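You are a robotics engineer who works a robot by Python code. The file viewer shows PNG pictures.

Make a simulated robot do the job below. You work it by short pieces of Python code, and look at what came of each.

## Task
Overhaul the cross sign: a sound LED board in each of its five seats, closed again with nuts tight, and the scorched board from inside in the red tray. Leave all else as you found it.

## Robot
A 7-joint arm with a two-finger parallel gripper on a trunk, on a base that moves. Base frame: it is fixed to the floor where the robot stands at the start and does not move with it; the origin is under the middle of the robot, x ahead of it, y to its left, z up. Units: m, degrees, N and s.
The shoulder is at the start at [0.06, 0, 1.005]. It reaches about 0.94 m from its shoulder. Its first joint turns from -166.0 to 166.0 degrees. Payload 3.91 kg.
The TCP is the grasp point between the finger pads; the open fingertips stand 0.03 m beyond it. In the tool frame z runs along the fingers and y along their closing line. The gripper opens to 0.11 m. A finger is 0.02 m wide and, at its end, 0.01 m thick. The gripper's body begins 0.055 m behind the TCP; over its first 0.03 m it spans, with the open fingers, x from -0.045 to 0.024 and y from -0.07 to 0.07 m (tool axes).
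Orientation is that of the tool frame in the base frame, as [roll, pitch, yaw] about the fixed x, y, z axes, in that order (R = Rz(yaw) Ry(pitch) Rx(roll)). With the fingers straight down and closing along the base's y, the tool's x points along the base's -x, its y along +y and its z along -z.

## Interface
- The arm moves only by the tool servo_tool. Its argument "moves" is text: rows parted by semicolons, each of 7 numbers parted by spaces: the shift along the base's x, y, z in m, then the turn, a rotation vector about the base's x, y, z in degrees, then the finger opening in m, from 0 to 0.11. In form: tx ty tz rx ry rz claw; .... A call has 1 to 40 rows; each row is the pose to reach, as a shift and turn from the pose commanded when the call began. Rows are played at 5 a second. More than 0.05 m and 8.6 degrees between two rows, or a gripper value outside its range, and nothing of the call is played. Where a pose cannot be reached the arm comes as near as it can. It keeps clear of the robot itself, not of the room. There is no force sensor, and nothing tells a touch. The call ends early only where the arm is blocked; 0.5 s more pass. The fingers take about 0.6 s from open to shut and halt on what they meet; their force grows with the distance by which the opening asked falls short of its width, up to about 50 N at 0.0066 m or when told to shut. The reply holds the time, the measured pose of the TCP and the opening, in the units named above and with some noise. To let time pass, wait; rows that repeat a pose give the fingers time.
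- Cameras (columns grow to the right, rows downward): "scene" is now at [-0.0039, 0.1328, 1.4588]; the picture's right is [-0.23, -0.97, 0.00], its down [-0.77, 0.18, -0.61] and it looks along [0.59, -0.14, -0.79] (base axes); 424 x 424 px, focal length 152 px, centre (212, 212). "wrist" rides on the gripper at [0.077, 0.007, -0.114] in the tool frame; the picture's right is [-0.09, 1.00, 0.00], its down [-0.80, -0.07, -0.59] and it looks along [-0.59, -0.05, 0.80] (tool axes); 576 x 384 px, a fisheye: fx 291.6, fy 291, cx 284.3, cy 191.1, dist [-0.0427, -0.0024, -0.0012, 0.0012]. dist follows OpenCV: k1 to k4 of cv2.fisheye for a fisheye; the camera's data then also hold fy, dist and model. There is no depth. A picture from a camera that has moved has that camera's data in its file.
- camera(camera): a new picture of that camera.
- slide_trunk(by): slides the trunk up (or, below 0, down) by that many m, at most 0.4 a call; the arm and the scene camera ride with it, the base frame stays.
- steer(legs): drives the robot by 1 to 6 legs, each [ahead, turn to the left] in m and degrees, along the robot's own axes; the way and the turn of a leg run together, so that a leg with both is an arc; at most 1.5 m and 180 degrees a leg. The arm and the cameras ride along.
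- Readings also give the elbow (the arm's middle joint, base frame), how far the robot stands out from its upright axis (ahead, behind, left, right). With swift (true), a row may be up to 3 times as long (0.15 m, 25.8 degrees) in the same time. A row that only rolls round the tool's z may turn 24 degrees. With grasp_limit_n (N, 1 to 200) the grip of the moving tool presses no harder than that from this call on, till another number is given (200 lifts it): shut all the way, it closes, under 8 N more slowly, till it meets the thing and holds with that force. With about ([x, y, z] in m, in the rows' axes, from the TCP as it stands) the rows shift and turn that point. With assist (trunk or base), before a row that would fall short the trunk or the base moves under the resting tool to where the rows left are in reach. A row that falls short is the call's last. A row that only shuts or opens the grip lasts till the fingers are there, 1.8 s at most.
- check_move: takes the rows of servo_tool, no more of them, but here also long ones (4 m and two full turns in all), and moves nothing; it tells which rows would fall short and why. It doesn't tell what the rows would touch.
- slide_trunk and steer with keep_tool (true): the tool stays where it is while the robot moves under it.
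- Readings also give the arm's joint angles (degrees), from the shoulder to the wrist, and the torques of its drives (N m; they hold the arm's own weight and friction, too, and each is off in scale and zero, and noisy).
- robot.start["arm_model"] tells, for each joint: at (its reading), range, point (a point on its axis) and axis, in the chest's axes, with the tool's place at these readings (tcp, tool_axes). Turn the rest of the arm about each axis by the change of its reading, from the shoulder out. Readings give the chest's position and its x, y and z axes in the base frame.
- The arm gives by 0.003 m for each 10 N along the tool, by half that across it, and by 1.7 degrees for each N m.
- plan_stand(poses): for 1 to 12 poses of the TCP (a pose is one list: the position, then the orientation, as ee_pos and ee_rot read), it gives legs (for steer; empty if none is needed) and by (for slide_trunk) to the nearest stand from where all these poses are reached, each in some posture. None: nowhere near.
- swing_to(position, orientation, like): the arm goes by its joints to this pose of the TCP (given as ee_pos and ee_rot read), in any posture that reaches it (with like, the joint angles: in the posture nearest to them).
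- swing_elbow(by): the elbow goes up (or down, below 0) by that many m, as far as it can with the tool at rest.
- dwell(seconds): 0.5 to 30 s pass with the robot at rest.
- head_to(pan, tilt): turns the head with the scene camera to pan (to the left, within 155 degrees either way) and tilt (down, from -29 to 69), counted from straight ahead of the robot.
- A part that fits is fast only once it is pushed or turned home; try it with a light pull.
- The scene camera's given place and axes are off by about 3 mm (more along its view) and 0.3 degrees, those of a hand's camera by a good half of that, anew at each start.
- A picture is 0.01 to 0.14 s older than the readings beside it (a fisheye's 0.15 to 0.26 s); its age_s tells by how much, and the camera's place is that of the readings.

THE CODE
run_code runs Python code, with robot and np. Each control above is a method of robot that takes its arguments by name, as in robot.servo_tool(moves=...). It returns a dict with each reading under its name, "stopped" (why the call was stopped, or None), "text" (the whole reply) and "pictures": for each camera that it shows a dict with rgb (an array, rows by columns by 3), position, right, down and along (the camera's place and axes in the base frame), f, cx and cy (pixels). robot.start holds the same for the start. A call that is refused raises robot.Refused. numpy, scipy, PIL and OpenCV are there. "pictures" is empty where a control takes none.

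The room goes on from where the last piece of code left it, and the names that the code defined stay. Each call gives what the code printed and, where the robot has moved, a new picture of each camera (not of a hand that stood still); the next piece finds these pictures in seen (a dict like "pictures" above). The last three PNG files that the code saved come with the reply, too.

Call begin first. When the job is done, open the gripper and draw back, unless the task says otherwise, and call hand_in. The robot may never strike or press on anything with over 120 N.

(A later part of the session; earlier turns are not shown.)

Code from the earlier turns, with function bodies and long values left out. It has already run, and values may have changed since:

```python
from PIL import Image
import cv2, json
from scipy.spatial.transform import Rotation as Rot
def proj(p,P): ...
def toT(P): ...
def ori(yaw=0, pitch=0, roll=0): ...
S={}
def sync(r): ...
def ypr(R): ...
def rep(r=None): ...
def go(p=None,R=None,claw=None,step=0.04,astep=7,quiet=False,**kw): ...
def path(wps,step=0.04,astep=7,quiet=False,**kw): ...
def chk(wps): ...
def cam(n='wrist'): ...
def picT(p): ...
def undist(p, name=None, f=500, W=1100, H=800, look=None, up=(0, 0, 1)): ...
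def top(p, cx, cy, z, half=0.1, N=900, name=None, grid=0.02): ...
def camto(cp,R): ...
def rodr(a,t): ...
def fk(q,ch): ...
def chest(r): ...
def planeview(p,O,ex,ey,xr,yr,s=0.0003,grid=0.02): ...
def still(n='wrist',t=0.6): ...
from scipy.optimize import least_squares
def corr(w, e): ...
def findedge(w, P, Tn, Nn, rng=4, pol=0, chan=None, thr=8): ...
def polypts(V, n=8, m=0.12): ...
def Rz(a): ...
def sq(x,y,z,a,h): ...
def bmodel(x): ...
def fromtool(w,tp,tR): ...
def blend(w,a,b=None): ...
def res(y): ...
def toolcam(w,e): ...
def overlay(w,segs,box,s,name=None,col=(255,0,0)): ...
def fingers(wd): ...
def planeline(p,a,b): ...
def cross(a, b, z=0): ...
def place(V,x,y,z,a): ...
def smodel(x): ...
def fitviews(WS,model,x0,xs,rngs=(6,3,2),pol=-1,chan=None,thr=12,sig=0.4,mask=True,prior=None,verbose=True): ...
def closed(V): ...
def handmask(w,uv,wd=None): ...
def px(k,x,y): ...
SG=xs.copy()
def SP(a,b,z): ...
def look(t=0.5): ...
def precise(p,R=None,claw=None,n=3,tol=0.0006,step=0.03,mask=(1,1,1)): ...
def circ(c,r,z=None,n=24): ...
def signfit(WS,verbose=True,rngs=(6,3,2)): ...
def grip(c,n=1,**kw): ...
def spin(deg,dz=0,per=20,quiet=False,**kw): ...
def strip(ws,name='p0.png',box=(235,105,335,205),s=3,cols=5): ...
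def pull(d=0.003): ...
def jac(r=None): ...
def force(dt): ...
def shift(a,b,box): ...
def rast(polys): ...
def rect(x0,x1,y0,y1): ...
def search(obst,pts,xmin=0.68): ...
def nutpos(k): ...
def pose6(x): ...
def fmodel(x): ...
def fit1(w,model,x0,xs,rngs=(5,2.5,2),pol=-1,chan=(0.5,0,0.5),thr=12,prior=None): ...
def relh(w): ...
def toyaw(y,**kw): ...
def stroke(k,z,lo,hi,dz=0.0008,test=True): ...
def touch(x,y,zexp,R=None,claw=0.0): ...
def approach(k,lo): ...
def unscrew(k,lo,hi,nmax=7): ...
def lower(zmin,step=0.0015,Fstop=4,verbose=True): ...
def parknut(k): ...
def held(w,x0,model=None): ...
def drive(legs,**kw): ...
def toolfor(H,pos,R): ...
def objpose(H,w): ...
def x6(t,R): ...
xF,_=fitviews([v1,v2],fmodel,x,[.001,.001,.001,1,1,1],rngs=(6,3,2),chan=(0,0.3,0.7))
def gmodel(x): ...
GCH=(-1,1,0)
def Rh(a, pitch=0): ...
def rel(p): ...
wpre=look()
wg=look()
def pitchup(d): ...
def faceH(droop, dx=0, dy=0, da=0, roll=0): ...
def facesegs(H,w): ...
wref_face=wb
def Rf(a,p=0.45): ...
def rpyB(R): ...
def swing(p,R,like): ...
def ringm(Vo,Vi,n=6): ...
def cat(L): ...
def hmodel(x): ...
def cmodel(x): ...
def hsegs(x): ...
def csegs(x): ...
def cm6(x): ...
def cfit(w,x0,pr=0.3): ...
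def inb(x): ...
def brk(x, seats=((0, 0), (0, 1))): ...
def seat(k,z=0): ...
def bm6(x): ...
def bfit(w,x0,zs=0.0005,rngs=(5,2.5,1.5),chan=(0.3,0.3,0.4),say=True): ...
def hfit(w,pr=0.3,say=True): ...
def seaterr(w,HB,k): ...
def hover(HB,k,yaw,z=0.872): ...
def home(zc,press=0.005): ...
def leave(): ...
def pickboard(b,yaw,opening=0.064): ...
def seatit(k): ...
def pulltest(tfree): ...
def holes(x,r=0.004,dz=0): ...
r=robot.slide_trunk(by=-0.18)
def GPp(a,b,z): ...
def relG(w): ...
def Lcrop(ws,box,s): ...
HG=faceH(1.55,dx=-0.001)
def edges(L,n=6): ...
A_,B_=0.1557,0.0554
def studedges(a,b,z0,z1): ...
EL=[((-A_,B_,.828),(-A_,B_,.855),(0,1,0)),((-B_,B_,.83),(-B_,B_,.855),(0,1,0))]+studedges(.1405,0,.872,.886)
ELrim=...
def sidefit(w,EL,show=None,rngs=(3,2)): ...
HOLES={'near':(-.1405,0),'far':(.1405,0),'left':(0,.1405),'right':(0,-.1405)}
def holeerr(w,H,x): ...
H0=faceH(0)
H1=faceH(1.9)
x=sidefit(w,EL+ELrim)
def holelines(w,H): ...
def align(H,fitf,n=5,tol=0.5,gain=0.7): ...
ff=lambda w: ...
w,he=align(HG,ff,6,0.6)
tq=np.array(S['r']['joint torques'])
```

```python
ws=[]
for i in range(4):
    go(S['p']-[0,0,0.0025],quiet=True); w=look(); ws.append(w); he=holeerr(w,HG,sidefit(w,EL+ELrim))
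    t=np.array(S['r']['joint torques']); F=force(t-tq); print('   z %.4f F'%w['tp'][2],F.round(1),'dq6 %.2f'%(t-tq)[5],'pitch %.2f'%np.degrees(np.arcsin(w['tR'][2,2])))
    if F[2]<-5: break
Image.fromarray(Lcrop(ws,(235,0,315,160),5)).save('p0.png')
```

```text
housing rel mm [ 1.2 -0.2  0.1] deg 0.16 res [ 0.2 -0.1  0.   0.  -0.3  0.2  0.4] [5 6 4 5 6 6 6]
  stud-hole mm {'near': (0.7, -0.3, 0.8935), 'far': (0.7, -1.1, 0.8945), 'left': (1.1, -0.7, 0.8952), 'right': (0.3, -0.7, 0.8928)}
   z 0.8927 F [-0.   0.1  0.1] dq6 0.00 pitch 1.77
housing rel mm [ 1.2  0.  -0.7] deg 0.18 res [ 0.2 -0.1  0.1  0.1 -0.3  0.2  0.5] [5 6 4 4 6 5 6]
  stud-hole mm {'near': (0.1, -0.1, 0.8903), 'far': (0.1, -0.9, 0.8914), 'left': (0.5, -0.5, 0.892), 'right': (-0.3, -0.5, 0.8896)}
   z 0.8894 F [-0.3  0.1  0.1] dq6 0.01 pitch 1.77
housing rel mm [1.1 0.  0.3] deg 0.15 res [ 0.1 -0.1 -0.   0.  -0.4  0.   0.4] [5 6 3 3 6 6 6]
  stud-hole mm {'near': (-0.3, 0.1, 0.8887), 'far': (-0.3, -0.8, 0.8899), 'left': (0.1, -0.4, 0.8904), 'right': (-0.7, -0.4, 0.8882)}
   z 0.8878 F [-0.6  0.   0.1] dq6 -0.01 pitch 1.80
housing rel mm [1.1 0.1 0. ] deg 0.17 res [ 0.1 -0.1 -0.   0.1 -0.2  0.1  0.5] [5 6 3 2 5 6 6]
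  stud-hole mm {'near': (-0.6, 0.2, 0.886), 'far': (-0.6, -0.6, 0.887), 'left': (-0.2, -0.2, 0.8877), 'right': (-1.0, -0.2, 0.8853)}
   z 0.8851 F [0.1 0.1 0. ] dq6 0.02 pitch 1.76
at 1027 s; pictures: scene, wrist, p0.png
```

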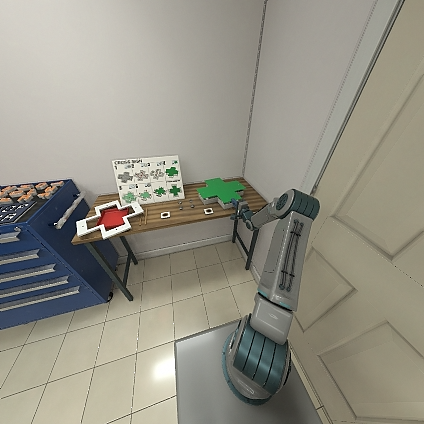

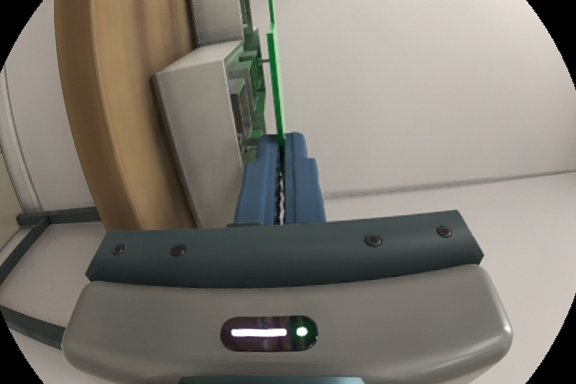

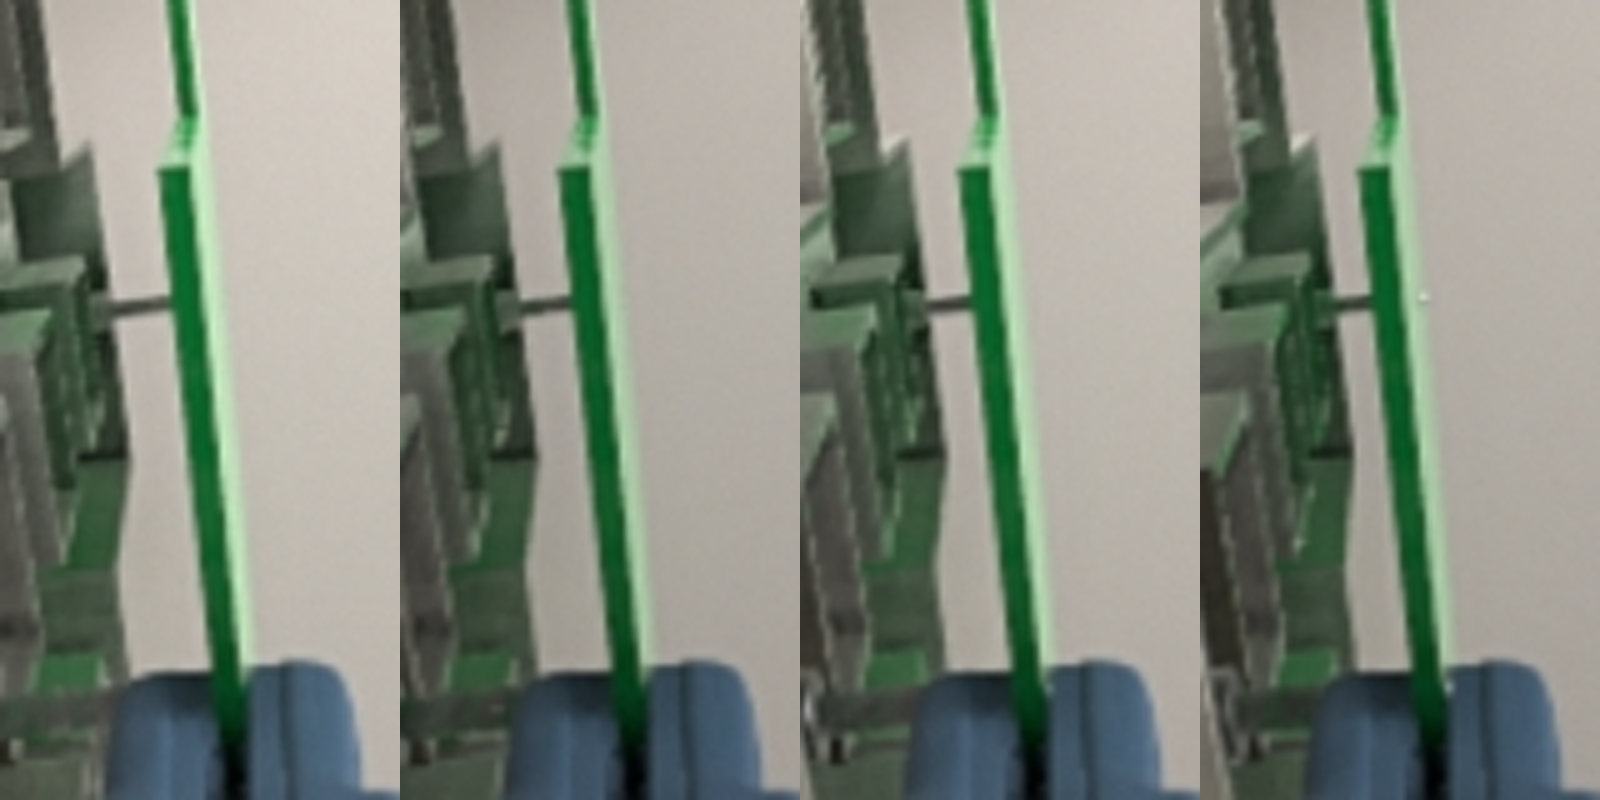

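```python
ex=Rz(SG[3])[:,0]; ey=Rz(SG[3])[:,1]
ws=[]
def st():
    w=look(); ws.append(w); t=np.array(S['r']['joint torques']); F=force(t-tq)
    print('rel',rel(w['tp']),'F',(F@Rz(SG[3])).round(1),'dq6 %.2f'%(t-tq)[5],'pitch %.2f'%np.degrees(np.arcsin(w['tR'][2,2]))); return w,F
go(S['p']-0.0008*ex-[0,0,0.008],step=0.002,quiet=True); w,F=st()
for i in range(3):
    go(S['p']-[0,0,0.003],step=0.0015,quiet=True); w,F=st()
    if F[2]<-4: break
if F[2]>-4:
    go(S['p']-[0,0,w['tp'][2]-0.8645],Rot.from_rotvec(1.9*ey,degrees=True).as_matrix()@S['R'],step=0.001,astep=0.4,quiet=True); w,F=st()
Image.fromarray(Lcrop(ws+[wg],(245,0,335,160),3.5)).save('p0.png')
```

```text
rel [-0.1861  0.0014  0.8766] F [-0.8  0.5  0. ] dq6 0.04 pitch 1.79
rel [-0.1865  0.0011  0.8739] F [-1.4  0.7 -0. ] dq6 0.04 pitch 1.81
rel [-0.1863  0.0007  0.8716] F [-0.5  0.3  0.1] dq6 0.00 pitch 1.85
rel [-0.1854  0.0011  0.8693] F [-0.5  0.4  0.2] dq6 -0.01 pitch 1.83
rel [-0.186   0.0002  0.8648] F [ 0.2  0.  -2.3] dq6 0.50 pitch 0.38
at 1034 s; pictures: scene, wrist, p0.png
```

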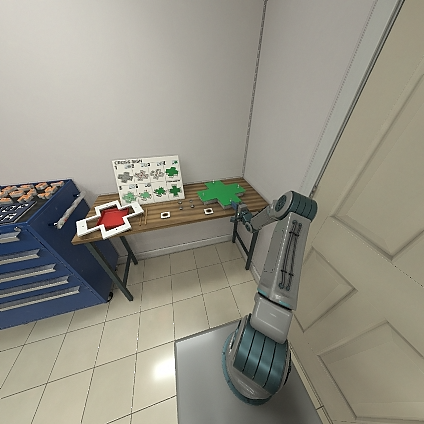

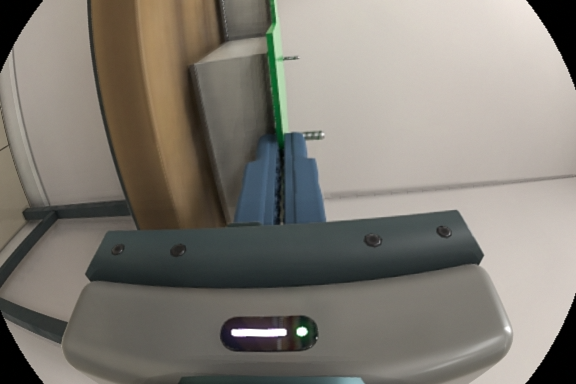

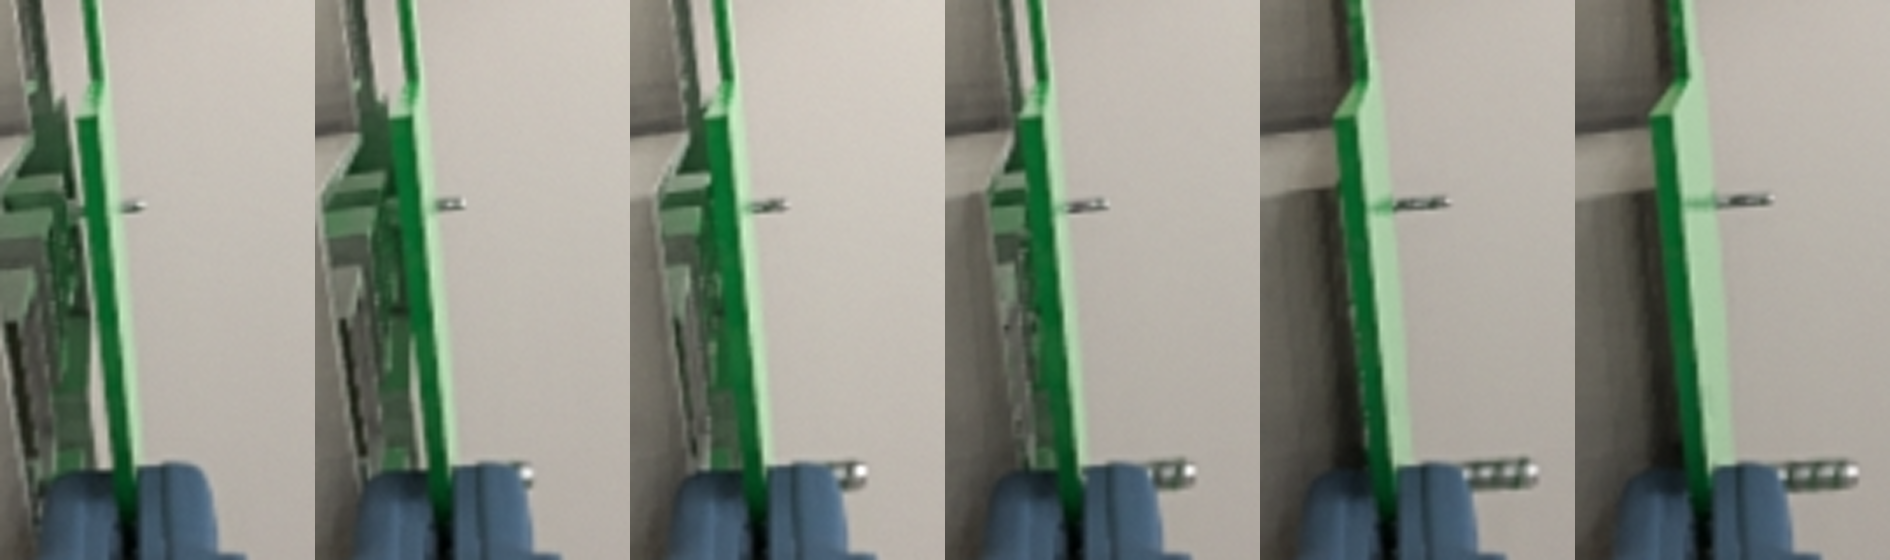

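```python
go(S['p']-[0,0,0.0007],quiet=True)
grip(0.008,2,quiet=True); grip(0.016,2,quiet=True); w=look()
Image.fromarray(Lcrop([wpre,w],(225,0,345,200),4)).save('p0.png')
go(S['p']-0.07*ex,step=0.01,quiet=True)
go((0.52,-0.25,1.02),quiet=True)
swing((0.42,-0.14,1.03),ori(0,0),[0,10,0,110,0,60,0])
r=robot.slide_trunk(by=0.18); sync(r)
drive([[0.30,0]])
robot.head_to(pan=0,tilt=52)
```

```text
Traceback (most recent call last):
  File "code90", line 7, in <module>
    swing((0.42,-0.14,1.03),ori(0,0),[0,10,0,110,0,60,0])
    ~~~~~^^^^^^^^^^^^^^^^^^^^^^^^^^^^^^^^^^^^^^^^^^^^^^^^
  File "code61", line 4, in swing
    r=robot.swing_to(position=toB(p).tolist(),orientation=rpyB(R),like=like); sync(r); rep(r); print(toT(r['elbow'])); return r
Refused: it found no way there; nothing moved
at 1041 s; pictures: scene, wrist, p0.png
```

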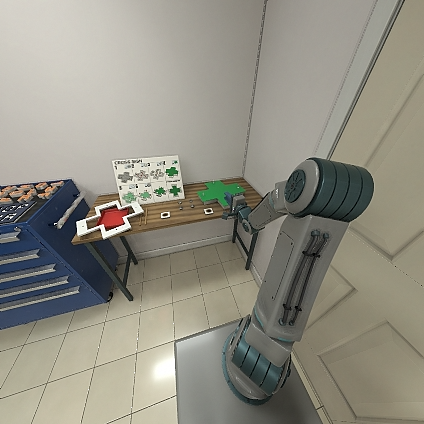

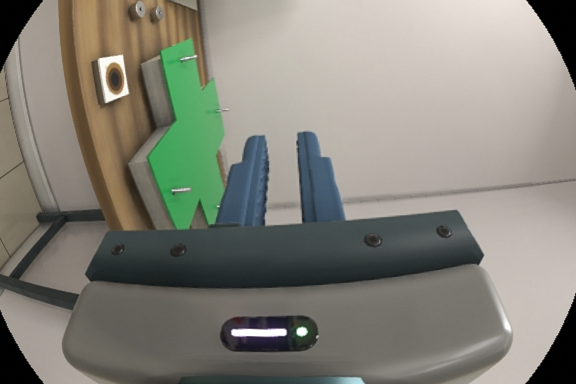

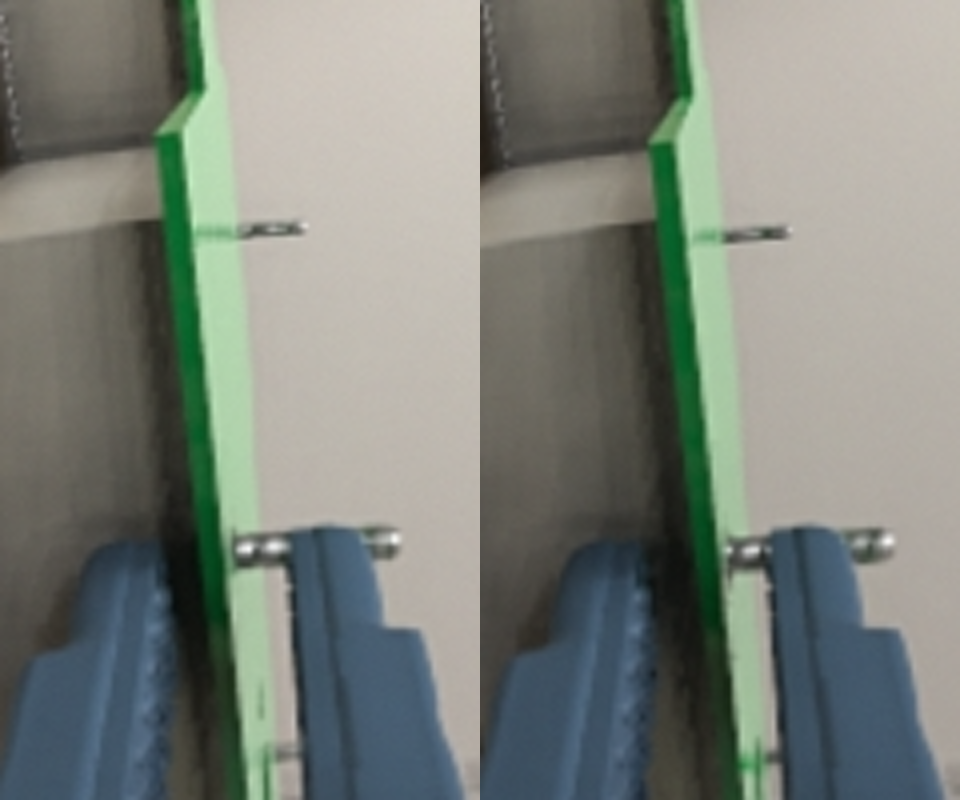

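```python
rep()
done=False
for p_,like in[((0.42,-0.2,0.95),[10,15,0,120,0,45,0]),((0.45,-0.25,0.98),[15,20,0,110,0,50,-10]),((0.35,-0.2,0.98),[10,5,0,125,0,50,0]),((0.40,0.0,0.95),[-20,15,0,120,0,45,20])]:
    try: swing(p_,ori(0,0),like); done=True; break
    except robot.Refused as e: print(e)
print(done)
```

```text
t 1040.7 p [ 0.5213 -0.2507  1.0189] ypr [-81.4  -0.5  90. ] err [ 1.3 -0.7 -1.1] w 0.0157 q [50.1, 19.0, 30.7, 131.5, -35.3, -57.8, 100.1] tq [-0.46, -11.97, 2.19, -5.2, -0.03, -1.25, 0.08] stop None
t 1043.9 p [ 0.4197 -0.1995  0.9491] ypr [-0.  -0.   0.1] err [0. 0. 0.] w 0.0157 q [10.2, 12.8, 2.8, 109.0, -0.7, 58.2, -7.5] tq [-0.19, -13.27, 0.57, -6.17, -0.17, -0.07, 0.0] stop None
[ 0.1058 -0.1569  1.3086]
True
at 1044 s; pictures: scene, wrist
```

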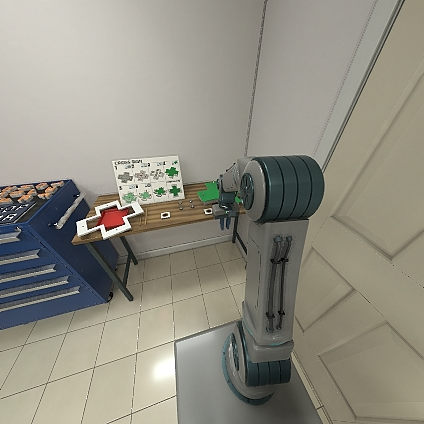

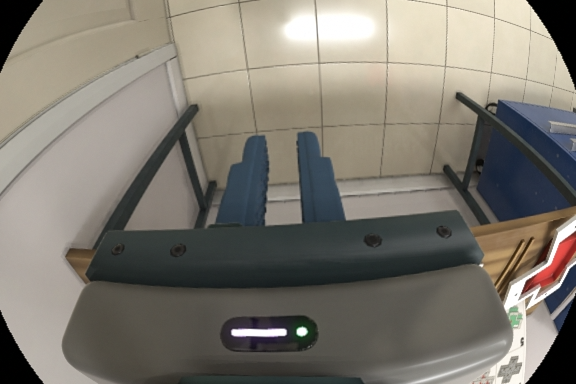

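```python
r=robot.slide_trunk(by=0.18); sync(r)
drive([[0.30,0]])
robot.head_to(pan=0,tilt=52)
V=[]
for pos,R in [((0.76,-0.32,1.06),ori(8,5)),((0.80,-0.32,1.03),ori(70,0)),((0.84,-0.28,1.02),ori(-70,0))]:
    go(pos,R,0.11,astep=8,quiet=True); V.append(look())
xG2,V2=fitviews(V,gmodel,np.r_[SG[:2],0.8635,SG[3],0,0],[.001,.001,.001,1,1,1],rngs=(5,3,2),chan=GCH,prior=lambda x:np.r_[x[4:]/0.3])
sg=[closed(place(cross(SG[4],SG[5]),*xG2[:4]))]+holes(np.r_[SG[:2],0.890,SG[3]],0.0025)
Image.fromarray(np.vstack([overlay(v,sg,(60,0,520,230),3) for v in V2[:2]])).save('p0.png')
go((0.72,0.0,1.05),ori(0,0),astep=8,quiet=True)
VF=[]
for pos,R in [((0.70,0.36,1.06),ori(22,0)),((0.70,0.36,1.04),ori(80,0))]:
    go(pos,R,0.11,astep=8,quiet=True); VF.append(look())
xF2,_=fitviews(VF,fmodel,xF,[.001,.001,.001,1,1,1],rngs=(6,3,2),chan=(0,0.3,0.7))
```

```text
chest [ 0.2214 -0.1393  1.1244] -0.8 None
t 1048.5 p [ 0.7152 -0.2062  1.1296] ypr [-0.4 -0.2 -0. ] err [0. 0. 0.] w 0.0157 q [9.7, 12.8, 2.2, 108.9, -0.5, 58.3, -7.7] tq [-0.6, -13.5, 0.22, -6.1, -0.13, 0.06, 0.01] stop None
n [77, 69, 66] rms 0.41 x [ 0.8402 -0.3214  0.8639  8.5486  0.0372 -0.0034]
n [109, 117] rms 0.73 x [ 0.7569  0.3861  0.8532 22.2727  0.0768 -0.1156]
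at 1067 s; pictures: scene, wrist, p0.png
```

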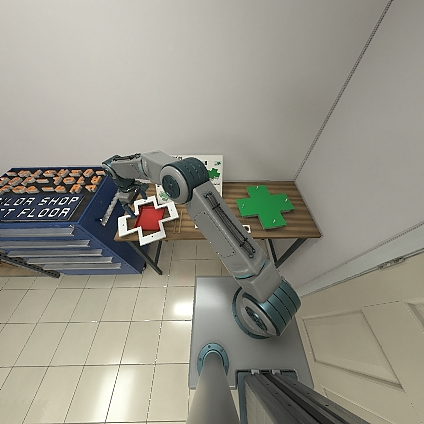

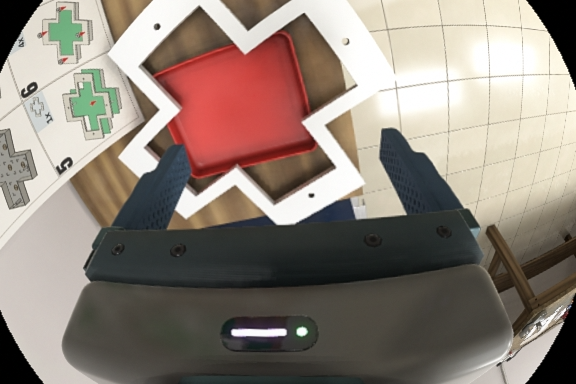

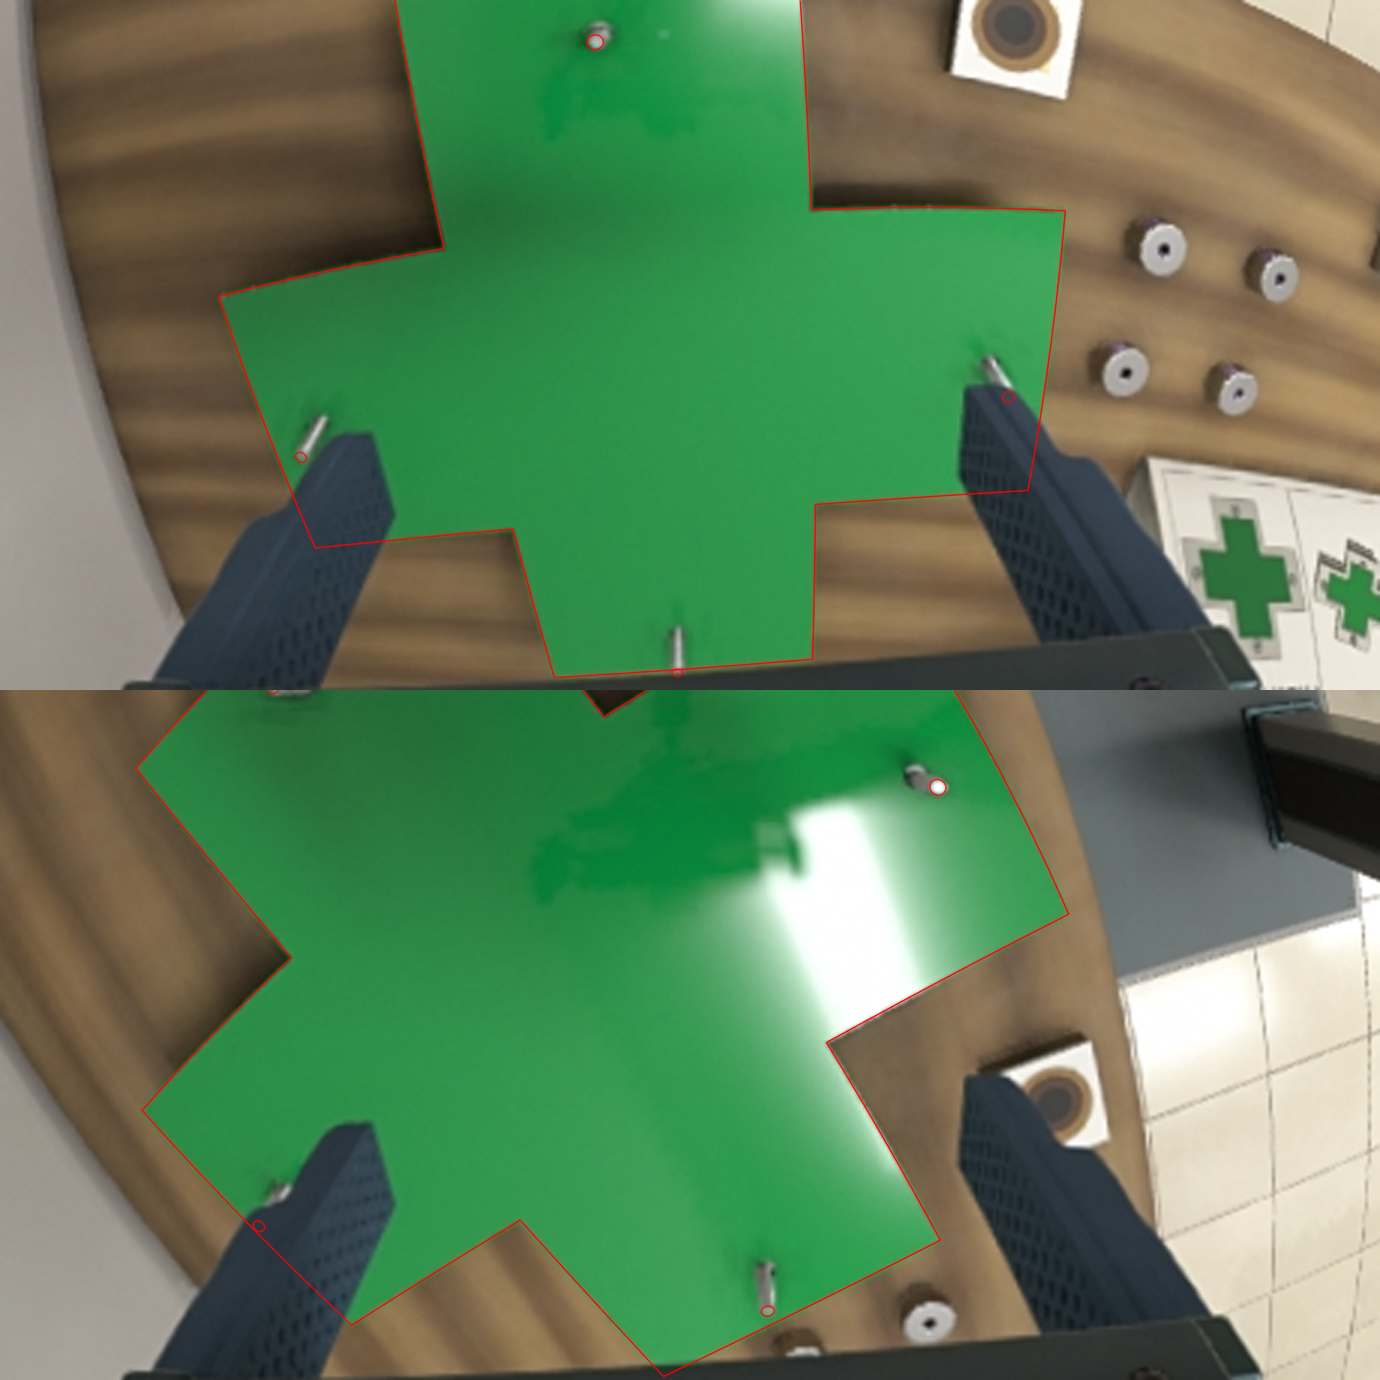

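```python
def FPp(a,b,z): return np.array([xF2[0],xF2[1],0])+Rz(xF2[3])@[a,b,0]+[0,0,z]
go(FPp(-0.146,0,0.96),ori(xF2[3]+90,0),0.062,quiet=True)
w=precise(FPp(-0.146,0,0.895),n=1); x=held(w,xF2)
tgt=x[:3]+Rz(x[3])@[-0.1462,0,0.0226]
go(S['p']+tgt-w['tp'],Rz(x[3]+90-ypr(w['tR'])[0])@S['R'],step=0.005,quiet=True); w=look(); x=held(w,x)
grip(0.05,1,quiet=True); grip(0.0,2,quiet=True); w=look(); x=held(w,x); print(w['wd'])
ey_=Rz(x[3])[:,1]
go(S['p']+[0,0,0.015],Rot.from_rotvec(-0.4*ey_,degrees=True).as_matrix()@S['R'],step=0.003,quiet=True); w=look(); x[2]+=0.015; x=held(w,x)
t,R=pose6(x); HF=(w['tR'].T@(t-w['tp']),w['tR'].T@R)
```

```text
at [0.6227 0.3318 0.8951] err [0.9 1.1 0.1] ypr [112.2   0.1  -0. ] q [-39.8, 53.7, 23.0, 86.5, -26.3, 45.1, -39.9] w 0.0621
pose [ 0.7573  0.386   0.8544 22.2146  0.1189  0.0076] n 56 rms 0.19 in tool [ 0.0007 -0.1451  0.0408]
pose [ 0.7578  0.3857  0.8533 22.255   0.0306 -0.0205] n 47 rms 0.24 in tool [-0.0003 -0.1468  0.0231]
pose [ 0.7576  0.3852  0.8536 22.3268  0.0436 -0.0263] n 44 rms 0.18 in tool [ 0.     -0.1462  0.0225]
0.0426
pose [ 0.7575  0.3854  0.8691 22.3576  0.1265 -0.077 ] n 44 rms 0.18 in tool [ 0.0001 -0.1461  0.0224]
at 1077 s; pictures: scene, wrist
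```

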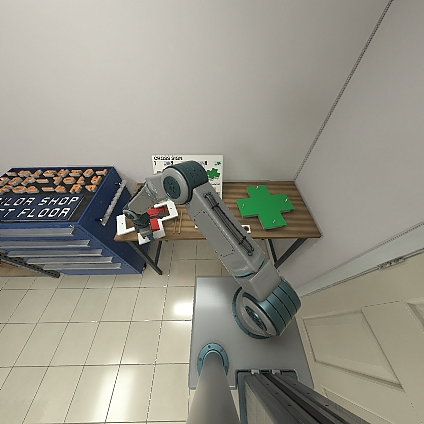

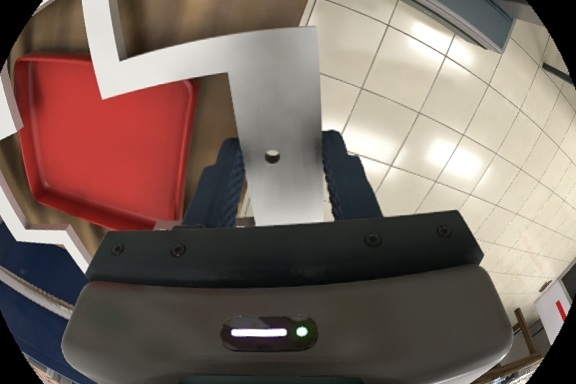

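```python
def Rg(a): return Rz(a)@Rot.from_euler('y',-0.35,degrees=True).as_matrix()
path([toolfor(HF,(0.745,0.372,0.90),Rg(22.5)),toolfor(HF,(0.735,0.365,0.945),Rg(22.5))],step=0.008,quiet=True)
path([toolfor(HF,(0.735,0.1,0.945),Rg(15)),toolfor(HF,(0.74,-0.28,0.945),Rg(10)),toolfor(HF,SP(0,0,0.945),Rg(SG[3]))],step=0.015,astep=3); print(toT(S['r']['elbow']))
go(*toolfor(HF,SP(0,0,0.908),Rg(SG[3])),step=0.006,quiet=True)
w=look(); x=held(w,x6(*objpose(HF,w)))
def framemask(w,H):
    t,R=objpose(H,w); m=np.zeros((384,576),np.uint8)
    for z in np.linspace(0,-0.009,4):
        mm=np.zeros_like(m)
        for V_,val in((cross(SG[4],SG[5],z),1),(cross(SG[6],SG[7],z),0)):
            P=polypts(V_,12,0)[0]@R.T+t; cv2.fillPoly(mm,[proj(w,P).round().astype(np.int32)],val)
        m|=mm
    return cv2.dilate(m,np.ones((7,7),np.uint8))
GP2,GT2,GN2=polypts(cross(SG[4],SG[5]),16)
def underfit(w,draw=False):
    M=framemask(w,HF); x0=xG2[:4].copy(); x=x0.copy()
    def m(x): R=Rz(x[3]); return GP2@R.T+x[:3],GT2@R.T,GN2@R.T
    for rng in(3,2):
        uv,n,ok=findedge(w,*m(x),rng=rng,pol=-1,chan=GCH,thr=12); ok&=handmask(w,uv)
        ok&=M[np.clip(uv[:,1].round().astype(int),0,383),np.clip(uv[:,0].round().astype(int),0,575)]==0
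        res=lambda x:np.r_[((proj(w,m(x)[0])-uv)*n).sum(1)[ok]/0.5,(x[:2]-x0[:2])/0.0007,(x[2]-x0[2])/0.0005,(x[3]-x0[3])/0.1]
        x=least_squares(res,x,loss='soft_l1',x_scale=[.001,.001,.001,1]).x
    print('face seen at',((x[:3]-x0[:3])*1000).round(1),'%.2f'%(x[3]-x0[3]),'n',ok.sum())
    if draw:
        o=overlay(w,[closed(place(cross(SG[4],SG[5]),*x))]+holes(np.r_[SG[:2],0.890,SG[3]],0.0025),(0,0,400,240),4)
        for u,v in uv[ok]: cv2.circle(o,(int((u+.5)*4),int((v+.5)*4)),3,(0,0,255),-1)
        Image.fromarray(o).save('p0.png')
    return np.r_[SG[:2]+x[:2]-x0[:2],0,SG[3]+x[3]-x0[3]]
he=holeerr(w,HF,underfit(w,True))
```

```text
t 1090.0 p [ 0.6956 -0.3426  0.9672] ypr [98.5  0.2 -0.2] err [-0.6 -0.4  0.7] w 0.0426 q [42.4, 32.1, 21.3, 113.6, -18.1, 37.4, -108.9] tq [-0.21, -17.97, 2.33, -5.1, -0.16, -0.42, 0.02] stop None
[ 0.4551 -0.2891  1.4283]
pose [ 0.8402 -0.3208  0.8965  8.3207  0.2621  2.894 ] n 53 rms 0.19 in tool [ 0.0005 -0.146   0.0358]
face seen at [-0.7 -0.7  1.3] -0.04 n 27
  stud-hole mm {'near': (-0.0, -1.3, 0.908), 'far': (0.0, -1.9, 0.9117), 'left': (0.3, -1.6, 0.9104), 'right': (-0.3, -1.6, 0.9092)}
at 1092 s; pictures: scene, wrist, p0.png
```

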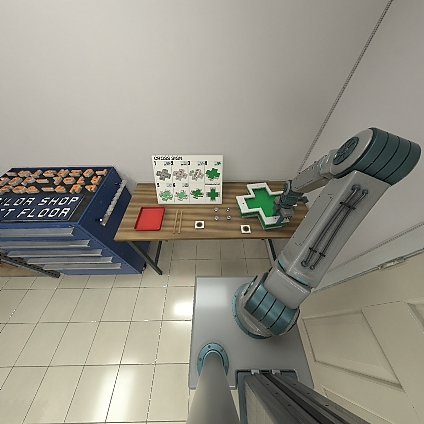

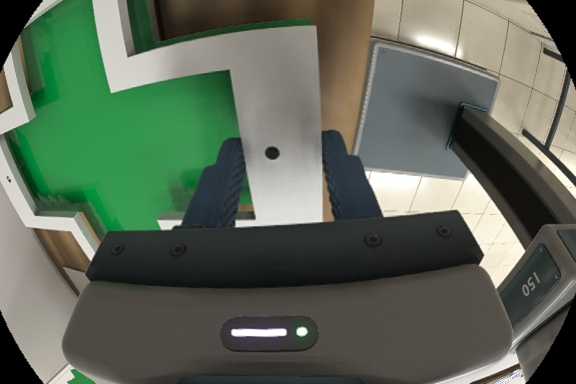

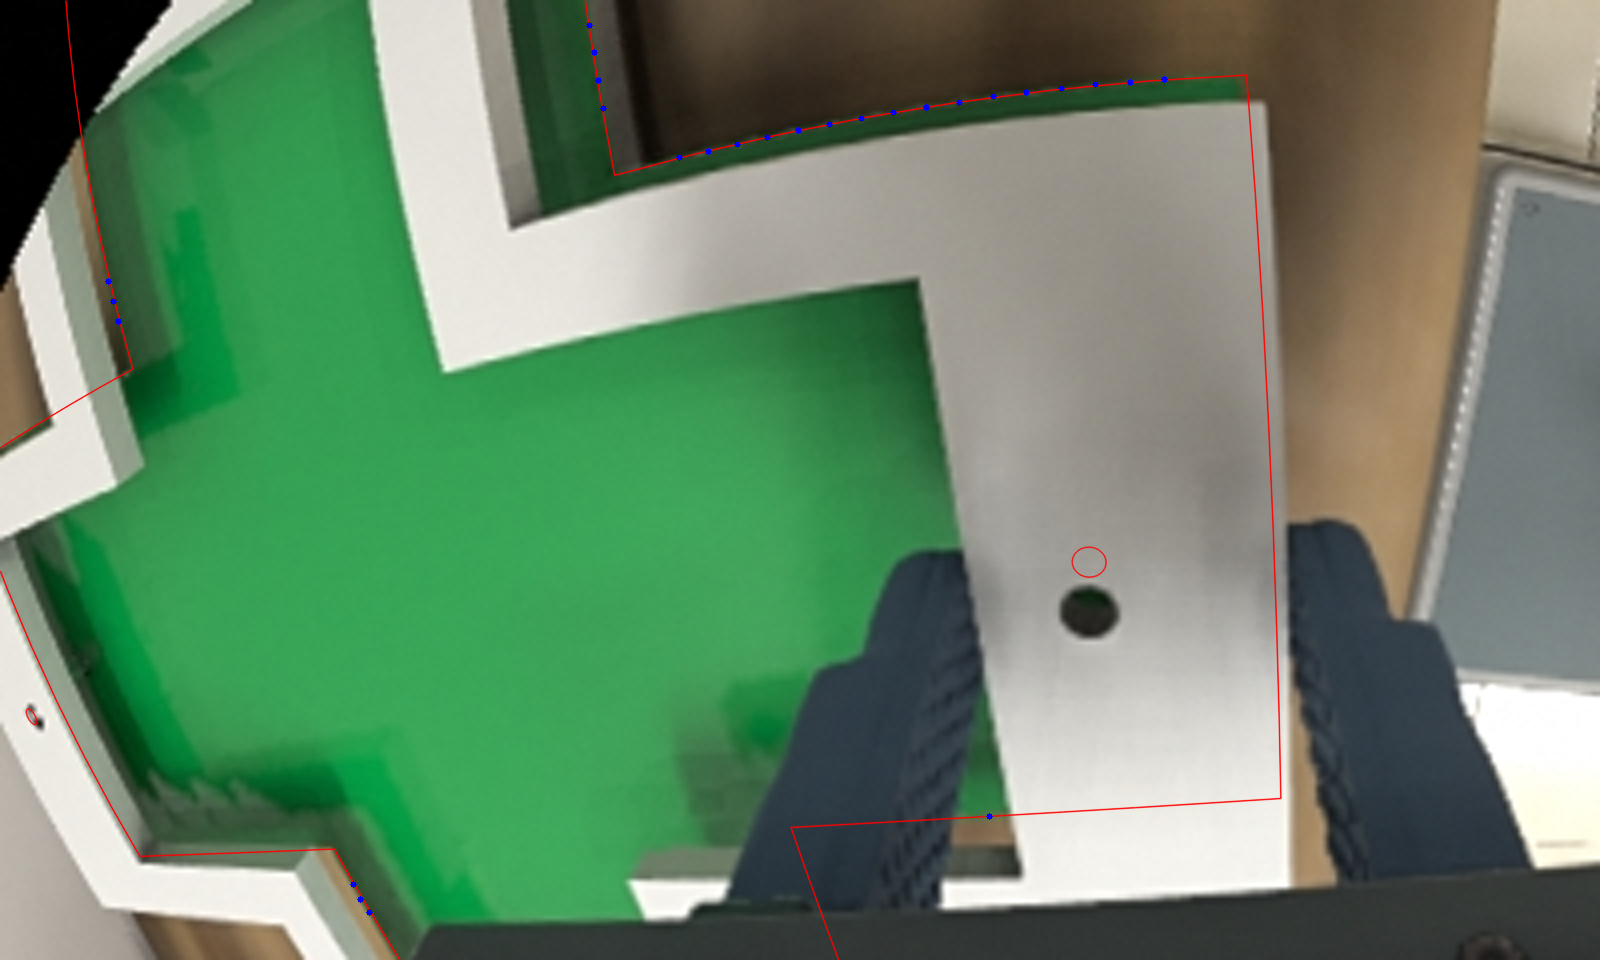

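```python
w=look(); x=held(w,x); t,R=pose6(x); HF=(w['tR'].T@(t-w['tp']),w['tR'].T@R); tq=np.array(S['r']['joint torques'])
he=holeerr(w,HF,underfit(w))
ws=[w]
def rotabout(P,rv):
    Rr=Rot.from_rotvec(rv,degrees=True).as_matrix(); return P+Rr@(S['p']-P),Rr@S['R']
ey=Rz(SG[3])[:,1]
for i in range(3):
    t,R=pose6(x); p_,R_=rotabout(t+R@[0.1405,0,0],-0.8*ey)
    if i==0: p_=p_+Rz(SG[3])@[he['near'][0]*0.0005,he['near'][1]*0.0007,0]
    go(p_,R_,step=0.002,astep=0.4,quiet=True); w=look(); ws.append(w); x=held(w,x6(*objpose(HF,w)))
    t,R=pose6(x); HF=(w['tR'].T@(t-w['tp']),w['tR'].T@R); he=holeerr(w,HF,underfit(w))
    F=force(np.array(S['r']['joint torques'])-tq); print('   F',F.round(1))
    if F[2]<-3: break
Image.fromarray(np.vstack([Lcrop(ws,(235,120,335,190),4),Lcrop(ws,(0,150,50,210),8)])).save('p0.png')
```

```text
pose [ 0.8402 -0.3208  0.8965  8.3202  0.2644  2.9017] n 53 rms 0.19 in tool [ 0.0005 -0.146   0.0358]
face seen at [-0.6 -0.8  1.2] -0.06 n 27
  stud-hole mm {'near': (-0.2, -1.1, 0.9036), 'far': (0.1, -1.4, 0.8894), 'left': (0.1, -1.2, 0.8971), 'right': (-0.1, -1.2, 0.8958)}
pose [ 0.8408 -0.3215  0.8939  8.4097  0.1949  2.4098] n 53 rms 0.19 in tool [ 0.0005 -0.146   0.0358]
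face seen at [ 0.2 -0.2  0.3] 0.03 n 6
  stud-hole mm {'near': (0.3, 0.0, 0.8998), 'far': (0.5, -0.2, 0.888), 'left': (0.5, -0.1, 0.8944), 'right': (0.3, -0.1, 0.8934)}
   F [-0.2 -0.1 -0.2]
pose [ 0.8409 -0.3221  0.8911  8.3288  0.138   1.6479] n 53 rms 0.19 in tool [ 0.0005 -0.146   0.0358]
face seen at [0.1 0.  0. ] 0.00 n 4
  stud-hole mm {'near': (0.3, 0.8, 0.8952), 'far': (0.4, 0.8, 0.8871), 'left': (0.3, 0.8, 0.8915), 'right': (0.3, 0.8, 0.8908)}
   F [ 0.  -0.1 -0.3]
pose [ 0.8407 -0.3222  0.8889  8.3901  0.0057  0.9669] n 53 rms 0.19 in tool [ 0.0005 -0.146   0.0358]
face seen at [-0.1 -0.  -0. ] -0.01 n 4
  stud-hole mm {'near': (0.3, 1.0, 0.8913), 'far': (0.3, 0.7, 0.8866), 'left': (0.5, 0.9, 0.889), 'right': (0.1, 0.9, 0.8889)}
   F [-0.2 -0.4 -0.5]
at 1097 s; pictures: scene, wrist, p0.png
```

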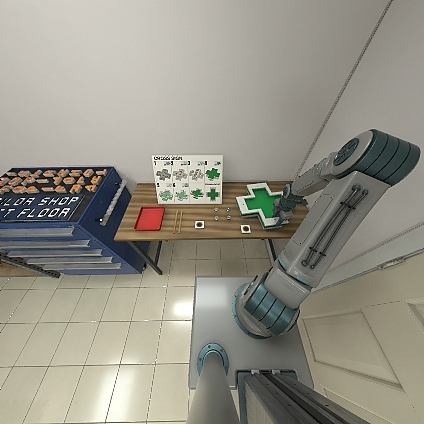

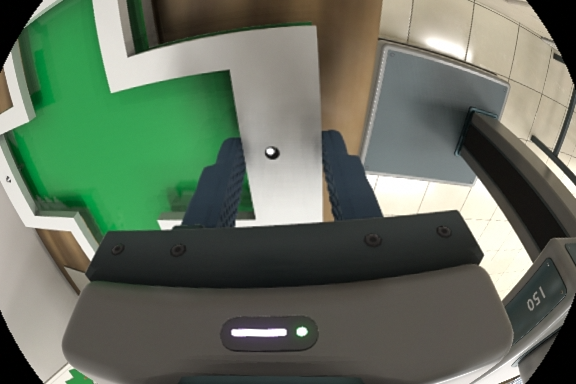

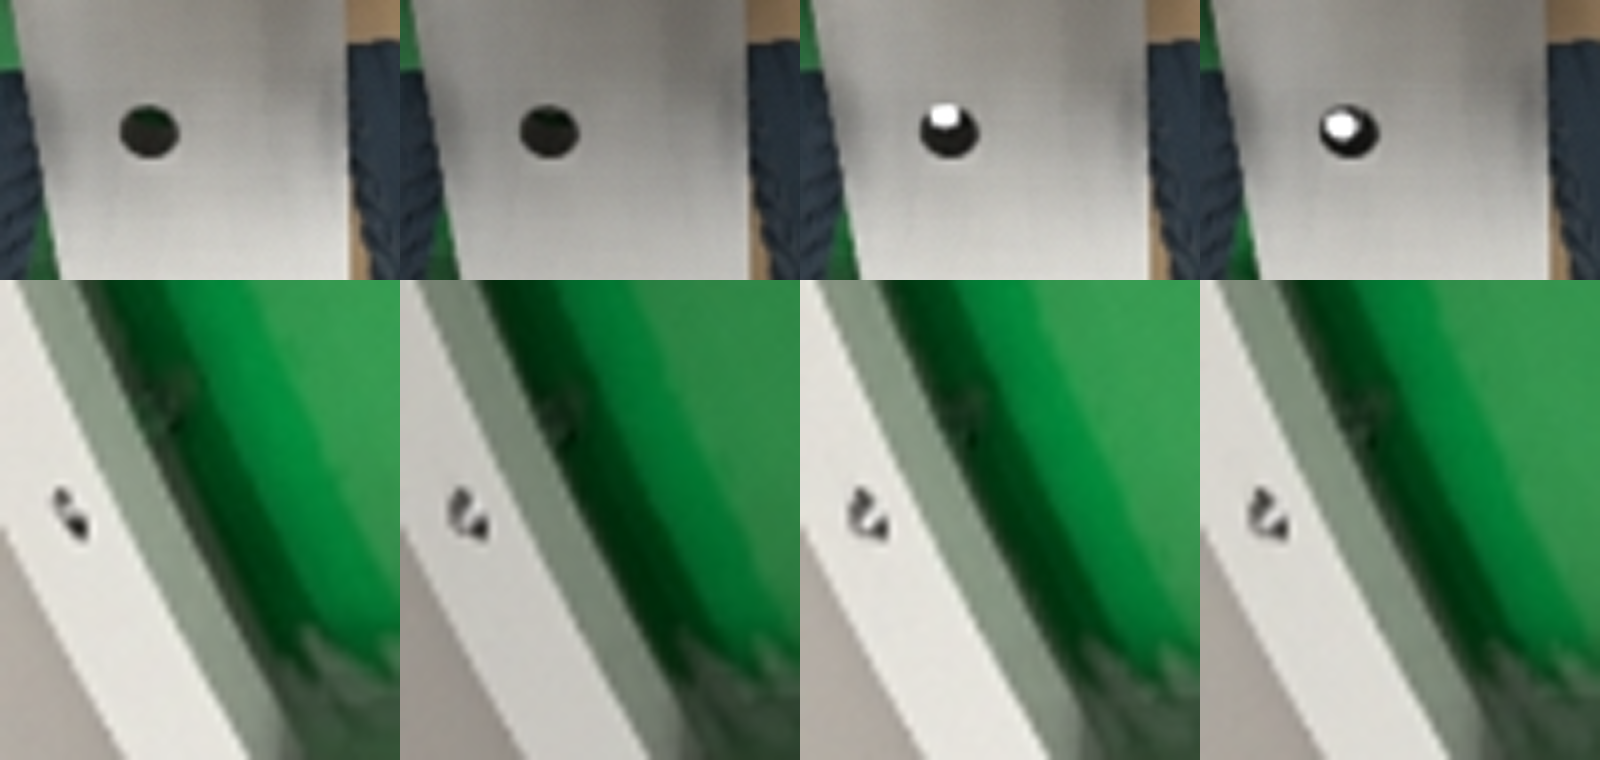

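```python
t,R=pose6(x); p_,R_=rotabout(t+R@[0.1405,0,0],-0.85*ey)
go(p_+0.0007*Rz(SG[3])[:,0],R_,step=0.002,astep=0.4,quiet=True)
for i in range(8):
    go(S['p']-[0,0,0.0025],step=0.0015,quiet=True); w=look(); x=held(w,x6(*objpose(HF,w))); t,R=pose6(x); HF=(w['tR'].T@(t-w['tp']),w['tR'].T@R)
    F=force(np.array(S['r']['joint torques'])-tq); print('   F',F.round(1))
    if F[2]<-4: break
```

```text
pose [ 0.8396 -0.3224  0.8838  8.3889  0.0613  0.4156] n 53 rms 0.18 in tool [ 0.0005 -0.146   0.0358]
   F [ 3.1  0.3 -0.2]
pose [ 0.8402 -0.322   0.8824  8.3493  0.0814  0.4012] n 53 rms 0.18 in tool [ 0.0005 -0.146   0.0358]
   F [ 3.1  0.2 -0.4]
pose [ 0.8405 -0.3222  0.8783  8.3439  0.0829  0.3918] n 53 rms 0.19 in tool [ 0.0005 -0.146   0.0358]
   F [ 3.3  0.2 -0.5]
pose [ 0.8409 -0.3229  0.8765  8.3538  0.0178  0.3705] n 53 rms 0.18 in tool [ 0.0005 -0.146   0.0358]
   F [ 3.1  0.4 -0.3]
pose [ 0.8411 -0.3214  0.8751  8.3536  0.0924  0.1762] n 53 rms 0.18 in tool [ 0.0005 -0.146   0.0357]
   F [2.8 0.5 0.4]
pose [ 0.8401 -0.3213  0.8745  8.5292  0.1064  0.1419] n 53 rms 0.16 in tool [ 0.0005 -0.146   0.0355]
   F [ 3.6  0.8 -4.6]
at 1105 s; pictures: scene, wrist
```

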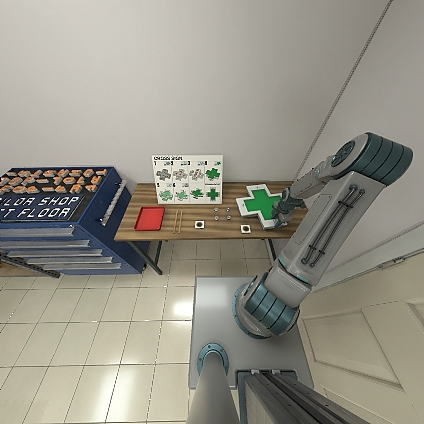

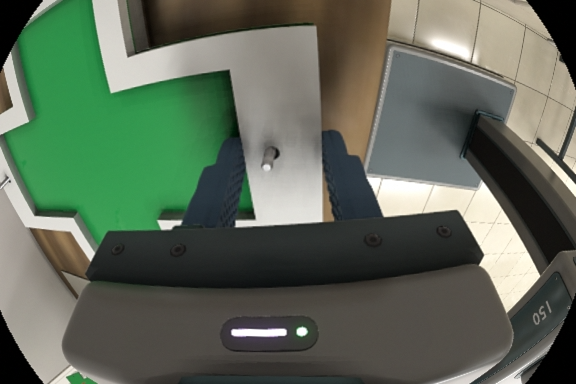

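```python
go(S['p']+[0,0,0.001],quiet=True); grip(0.05,2,quiet=True); grip(0.062,1,quiet=True)
go(S['p']+[0,0,0.06],step=0.015,quiet=True); go((0.68,-0.30,1.06),ori(50,0),astep=8,quiet=True); go((0.66,-0.25,1.08),ori(0,0),astep=8,quiet=True)
drive([[0.13,0]])
V=[]
for pos,R in [((0.80,-0.32,1.03),ori(60,0)),((0.78,-0.32,1.03),ori(8,0)),((0.86,-0.28,1.0),ori(-70,0)),((0.92,-0.31,0.98),ori(8,-5))]:
    go(pos,R,0.11,astep=8,quiet=True); V.append(look())
xF3,V2=fitviews(V,fmodel,np.r_[SG[:2],0.874,SG[3],0,0],[.001,.001,.001,1,1,1],rngs=(4,2.5,2),chan=(0.5,0,0.5))
sg=[closed(place(cross(SG[4],SG[5]),*xF3[:4])),closed(place(cross(SG[6],SG[7]),*xF3[:4]))]+holes(np.r_[SG[:2],0.890,SG[3]],0.0025)
Image.fromarray(np.vstack([overlay(v,sg,(60,0,520,230),3) for v in V2[1:3]])).save('p0.png')
go((0.80,-0.06,0.93),ori(0,0),quiet=True); wn=look(); top(wn,0.80,-0.058,0.834,0.07,800,'p1.png',0.01)
```

```text
chest [ 0.3527 -0.1413  1.125 ] -0.7 None
t 1113.2 p [ 0.7921 -0.2516  1.0808] ypr [ 0.1  0.1 -0.1] err [0. 0. 0.] w 0.0621 q [22.7, 10.9, 8.2, 121.0, -2.1, 48.1, -14.0] tq [-0.48, -11.47, 0.51, -5.6, -0.14, -0.01, 0.04] stop None
n [102, 89, 83, 79] rms 0.82 x [ 0.8393 -0.3204  0.8737  8.2706  0.0409 -0.0771]
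at 1127 s; pictures: scene, wrist, p0.png, p1.png
```

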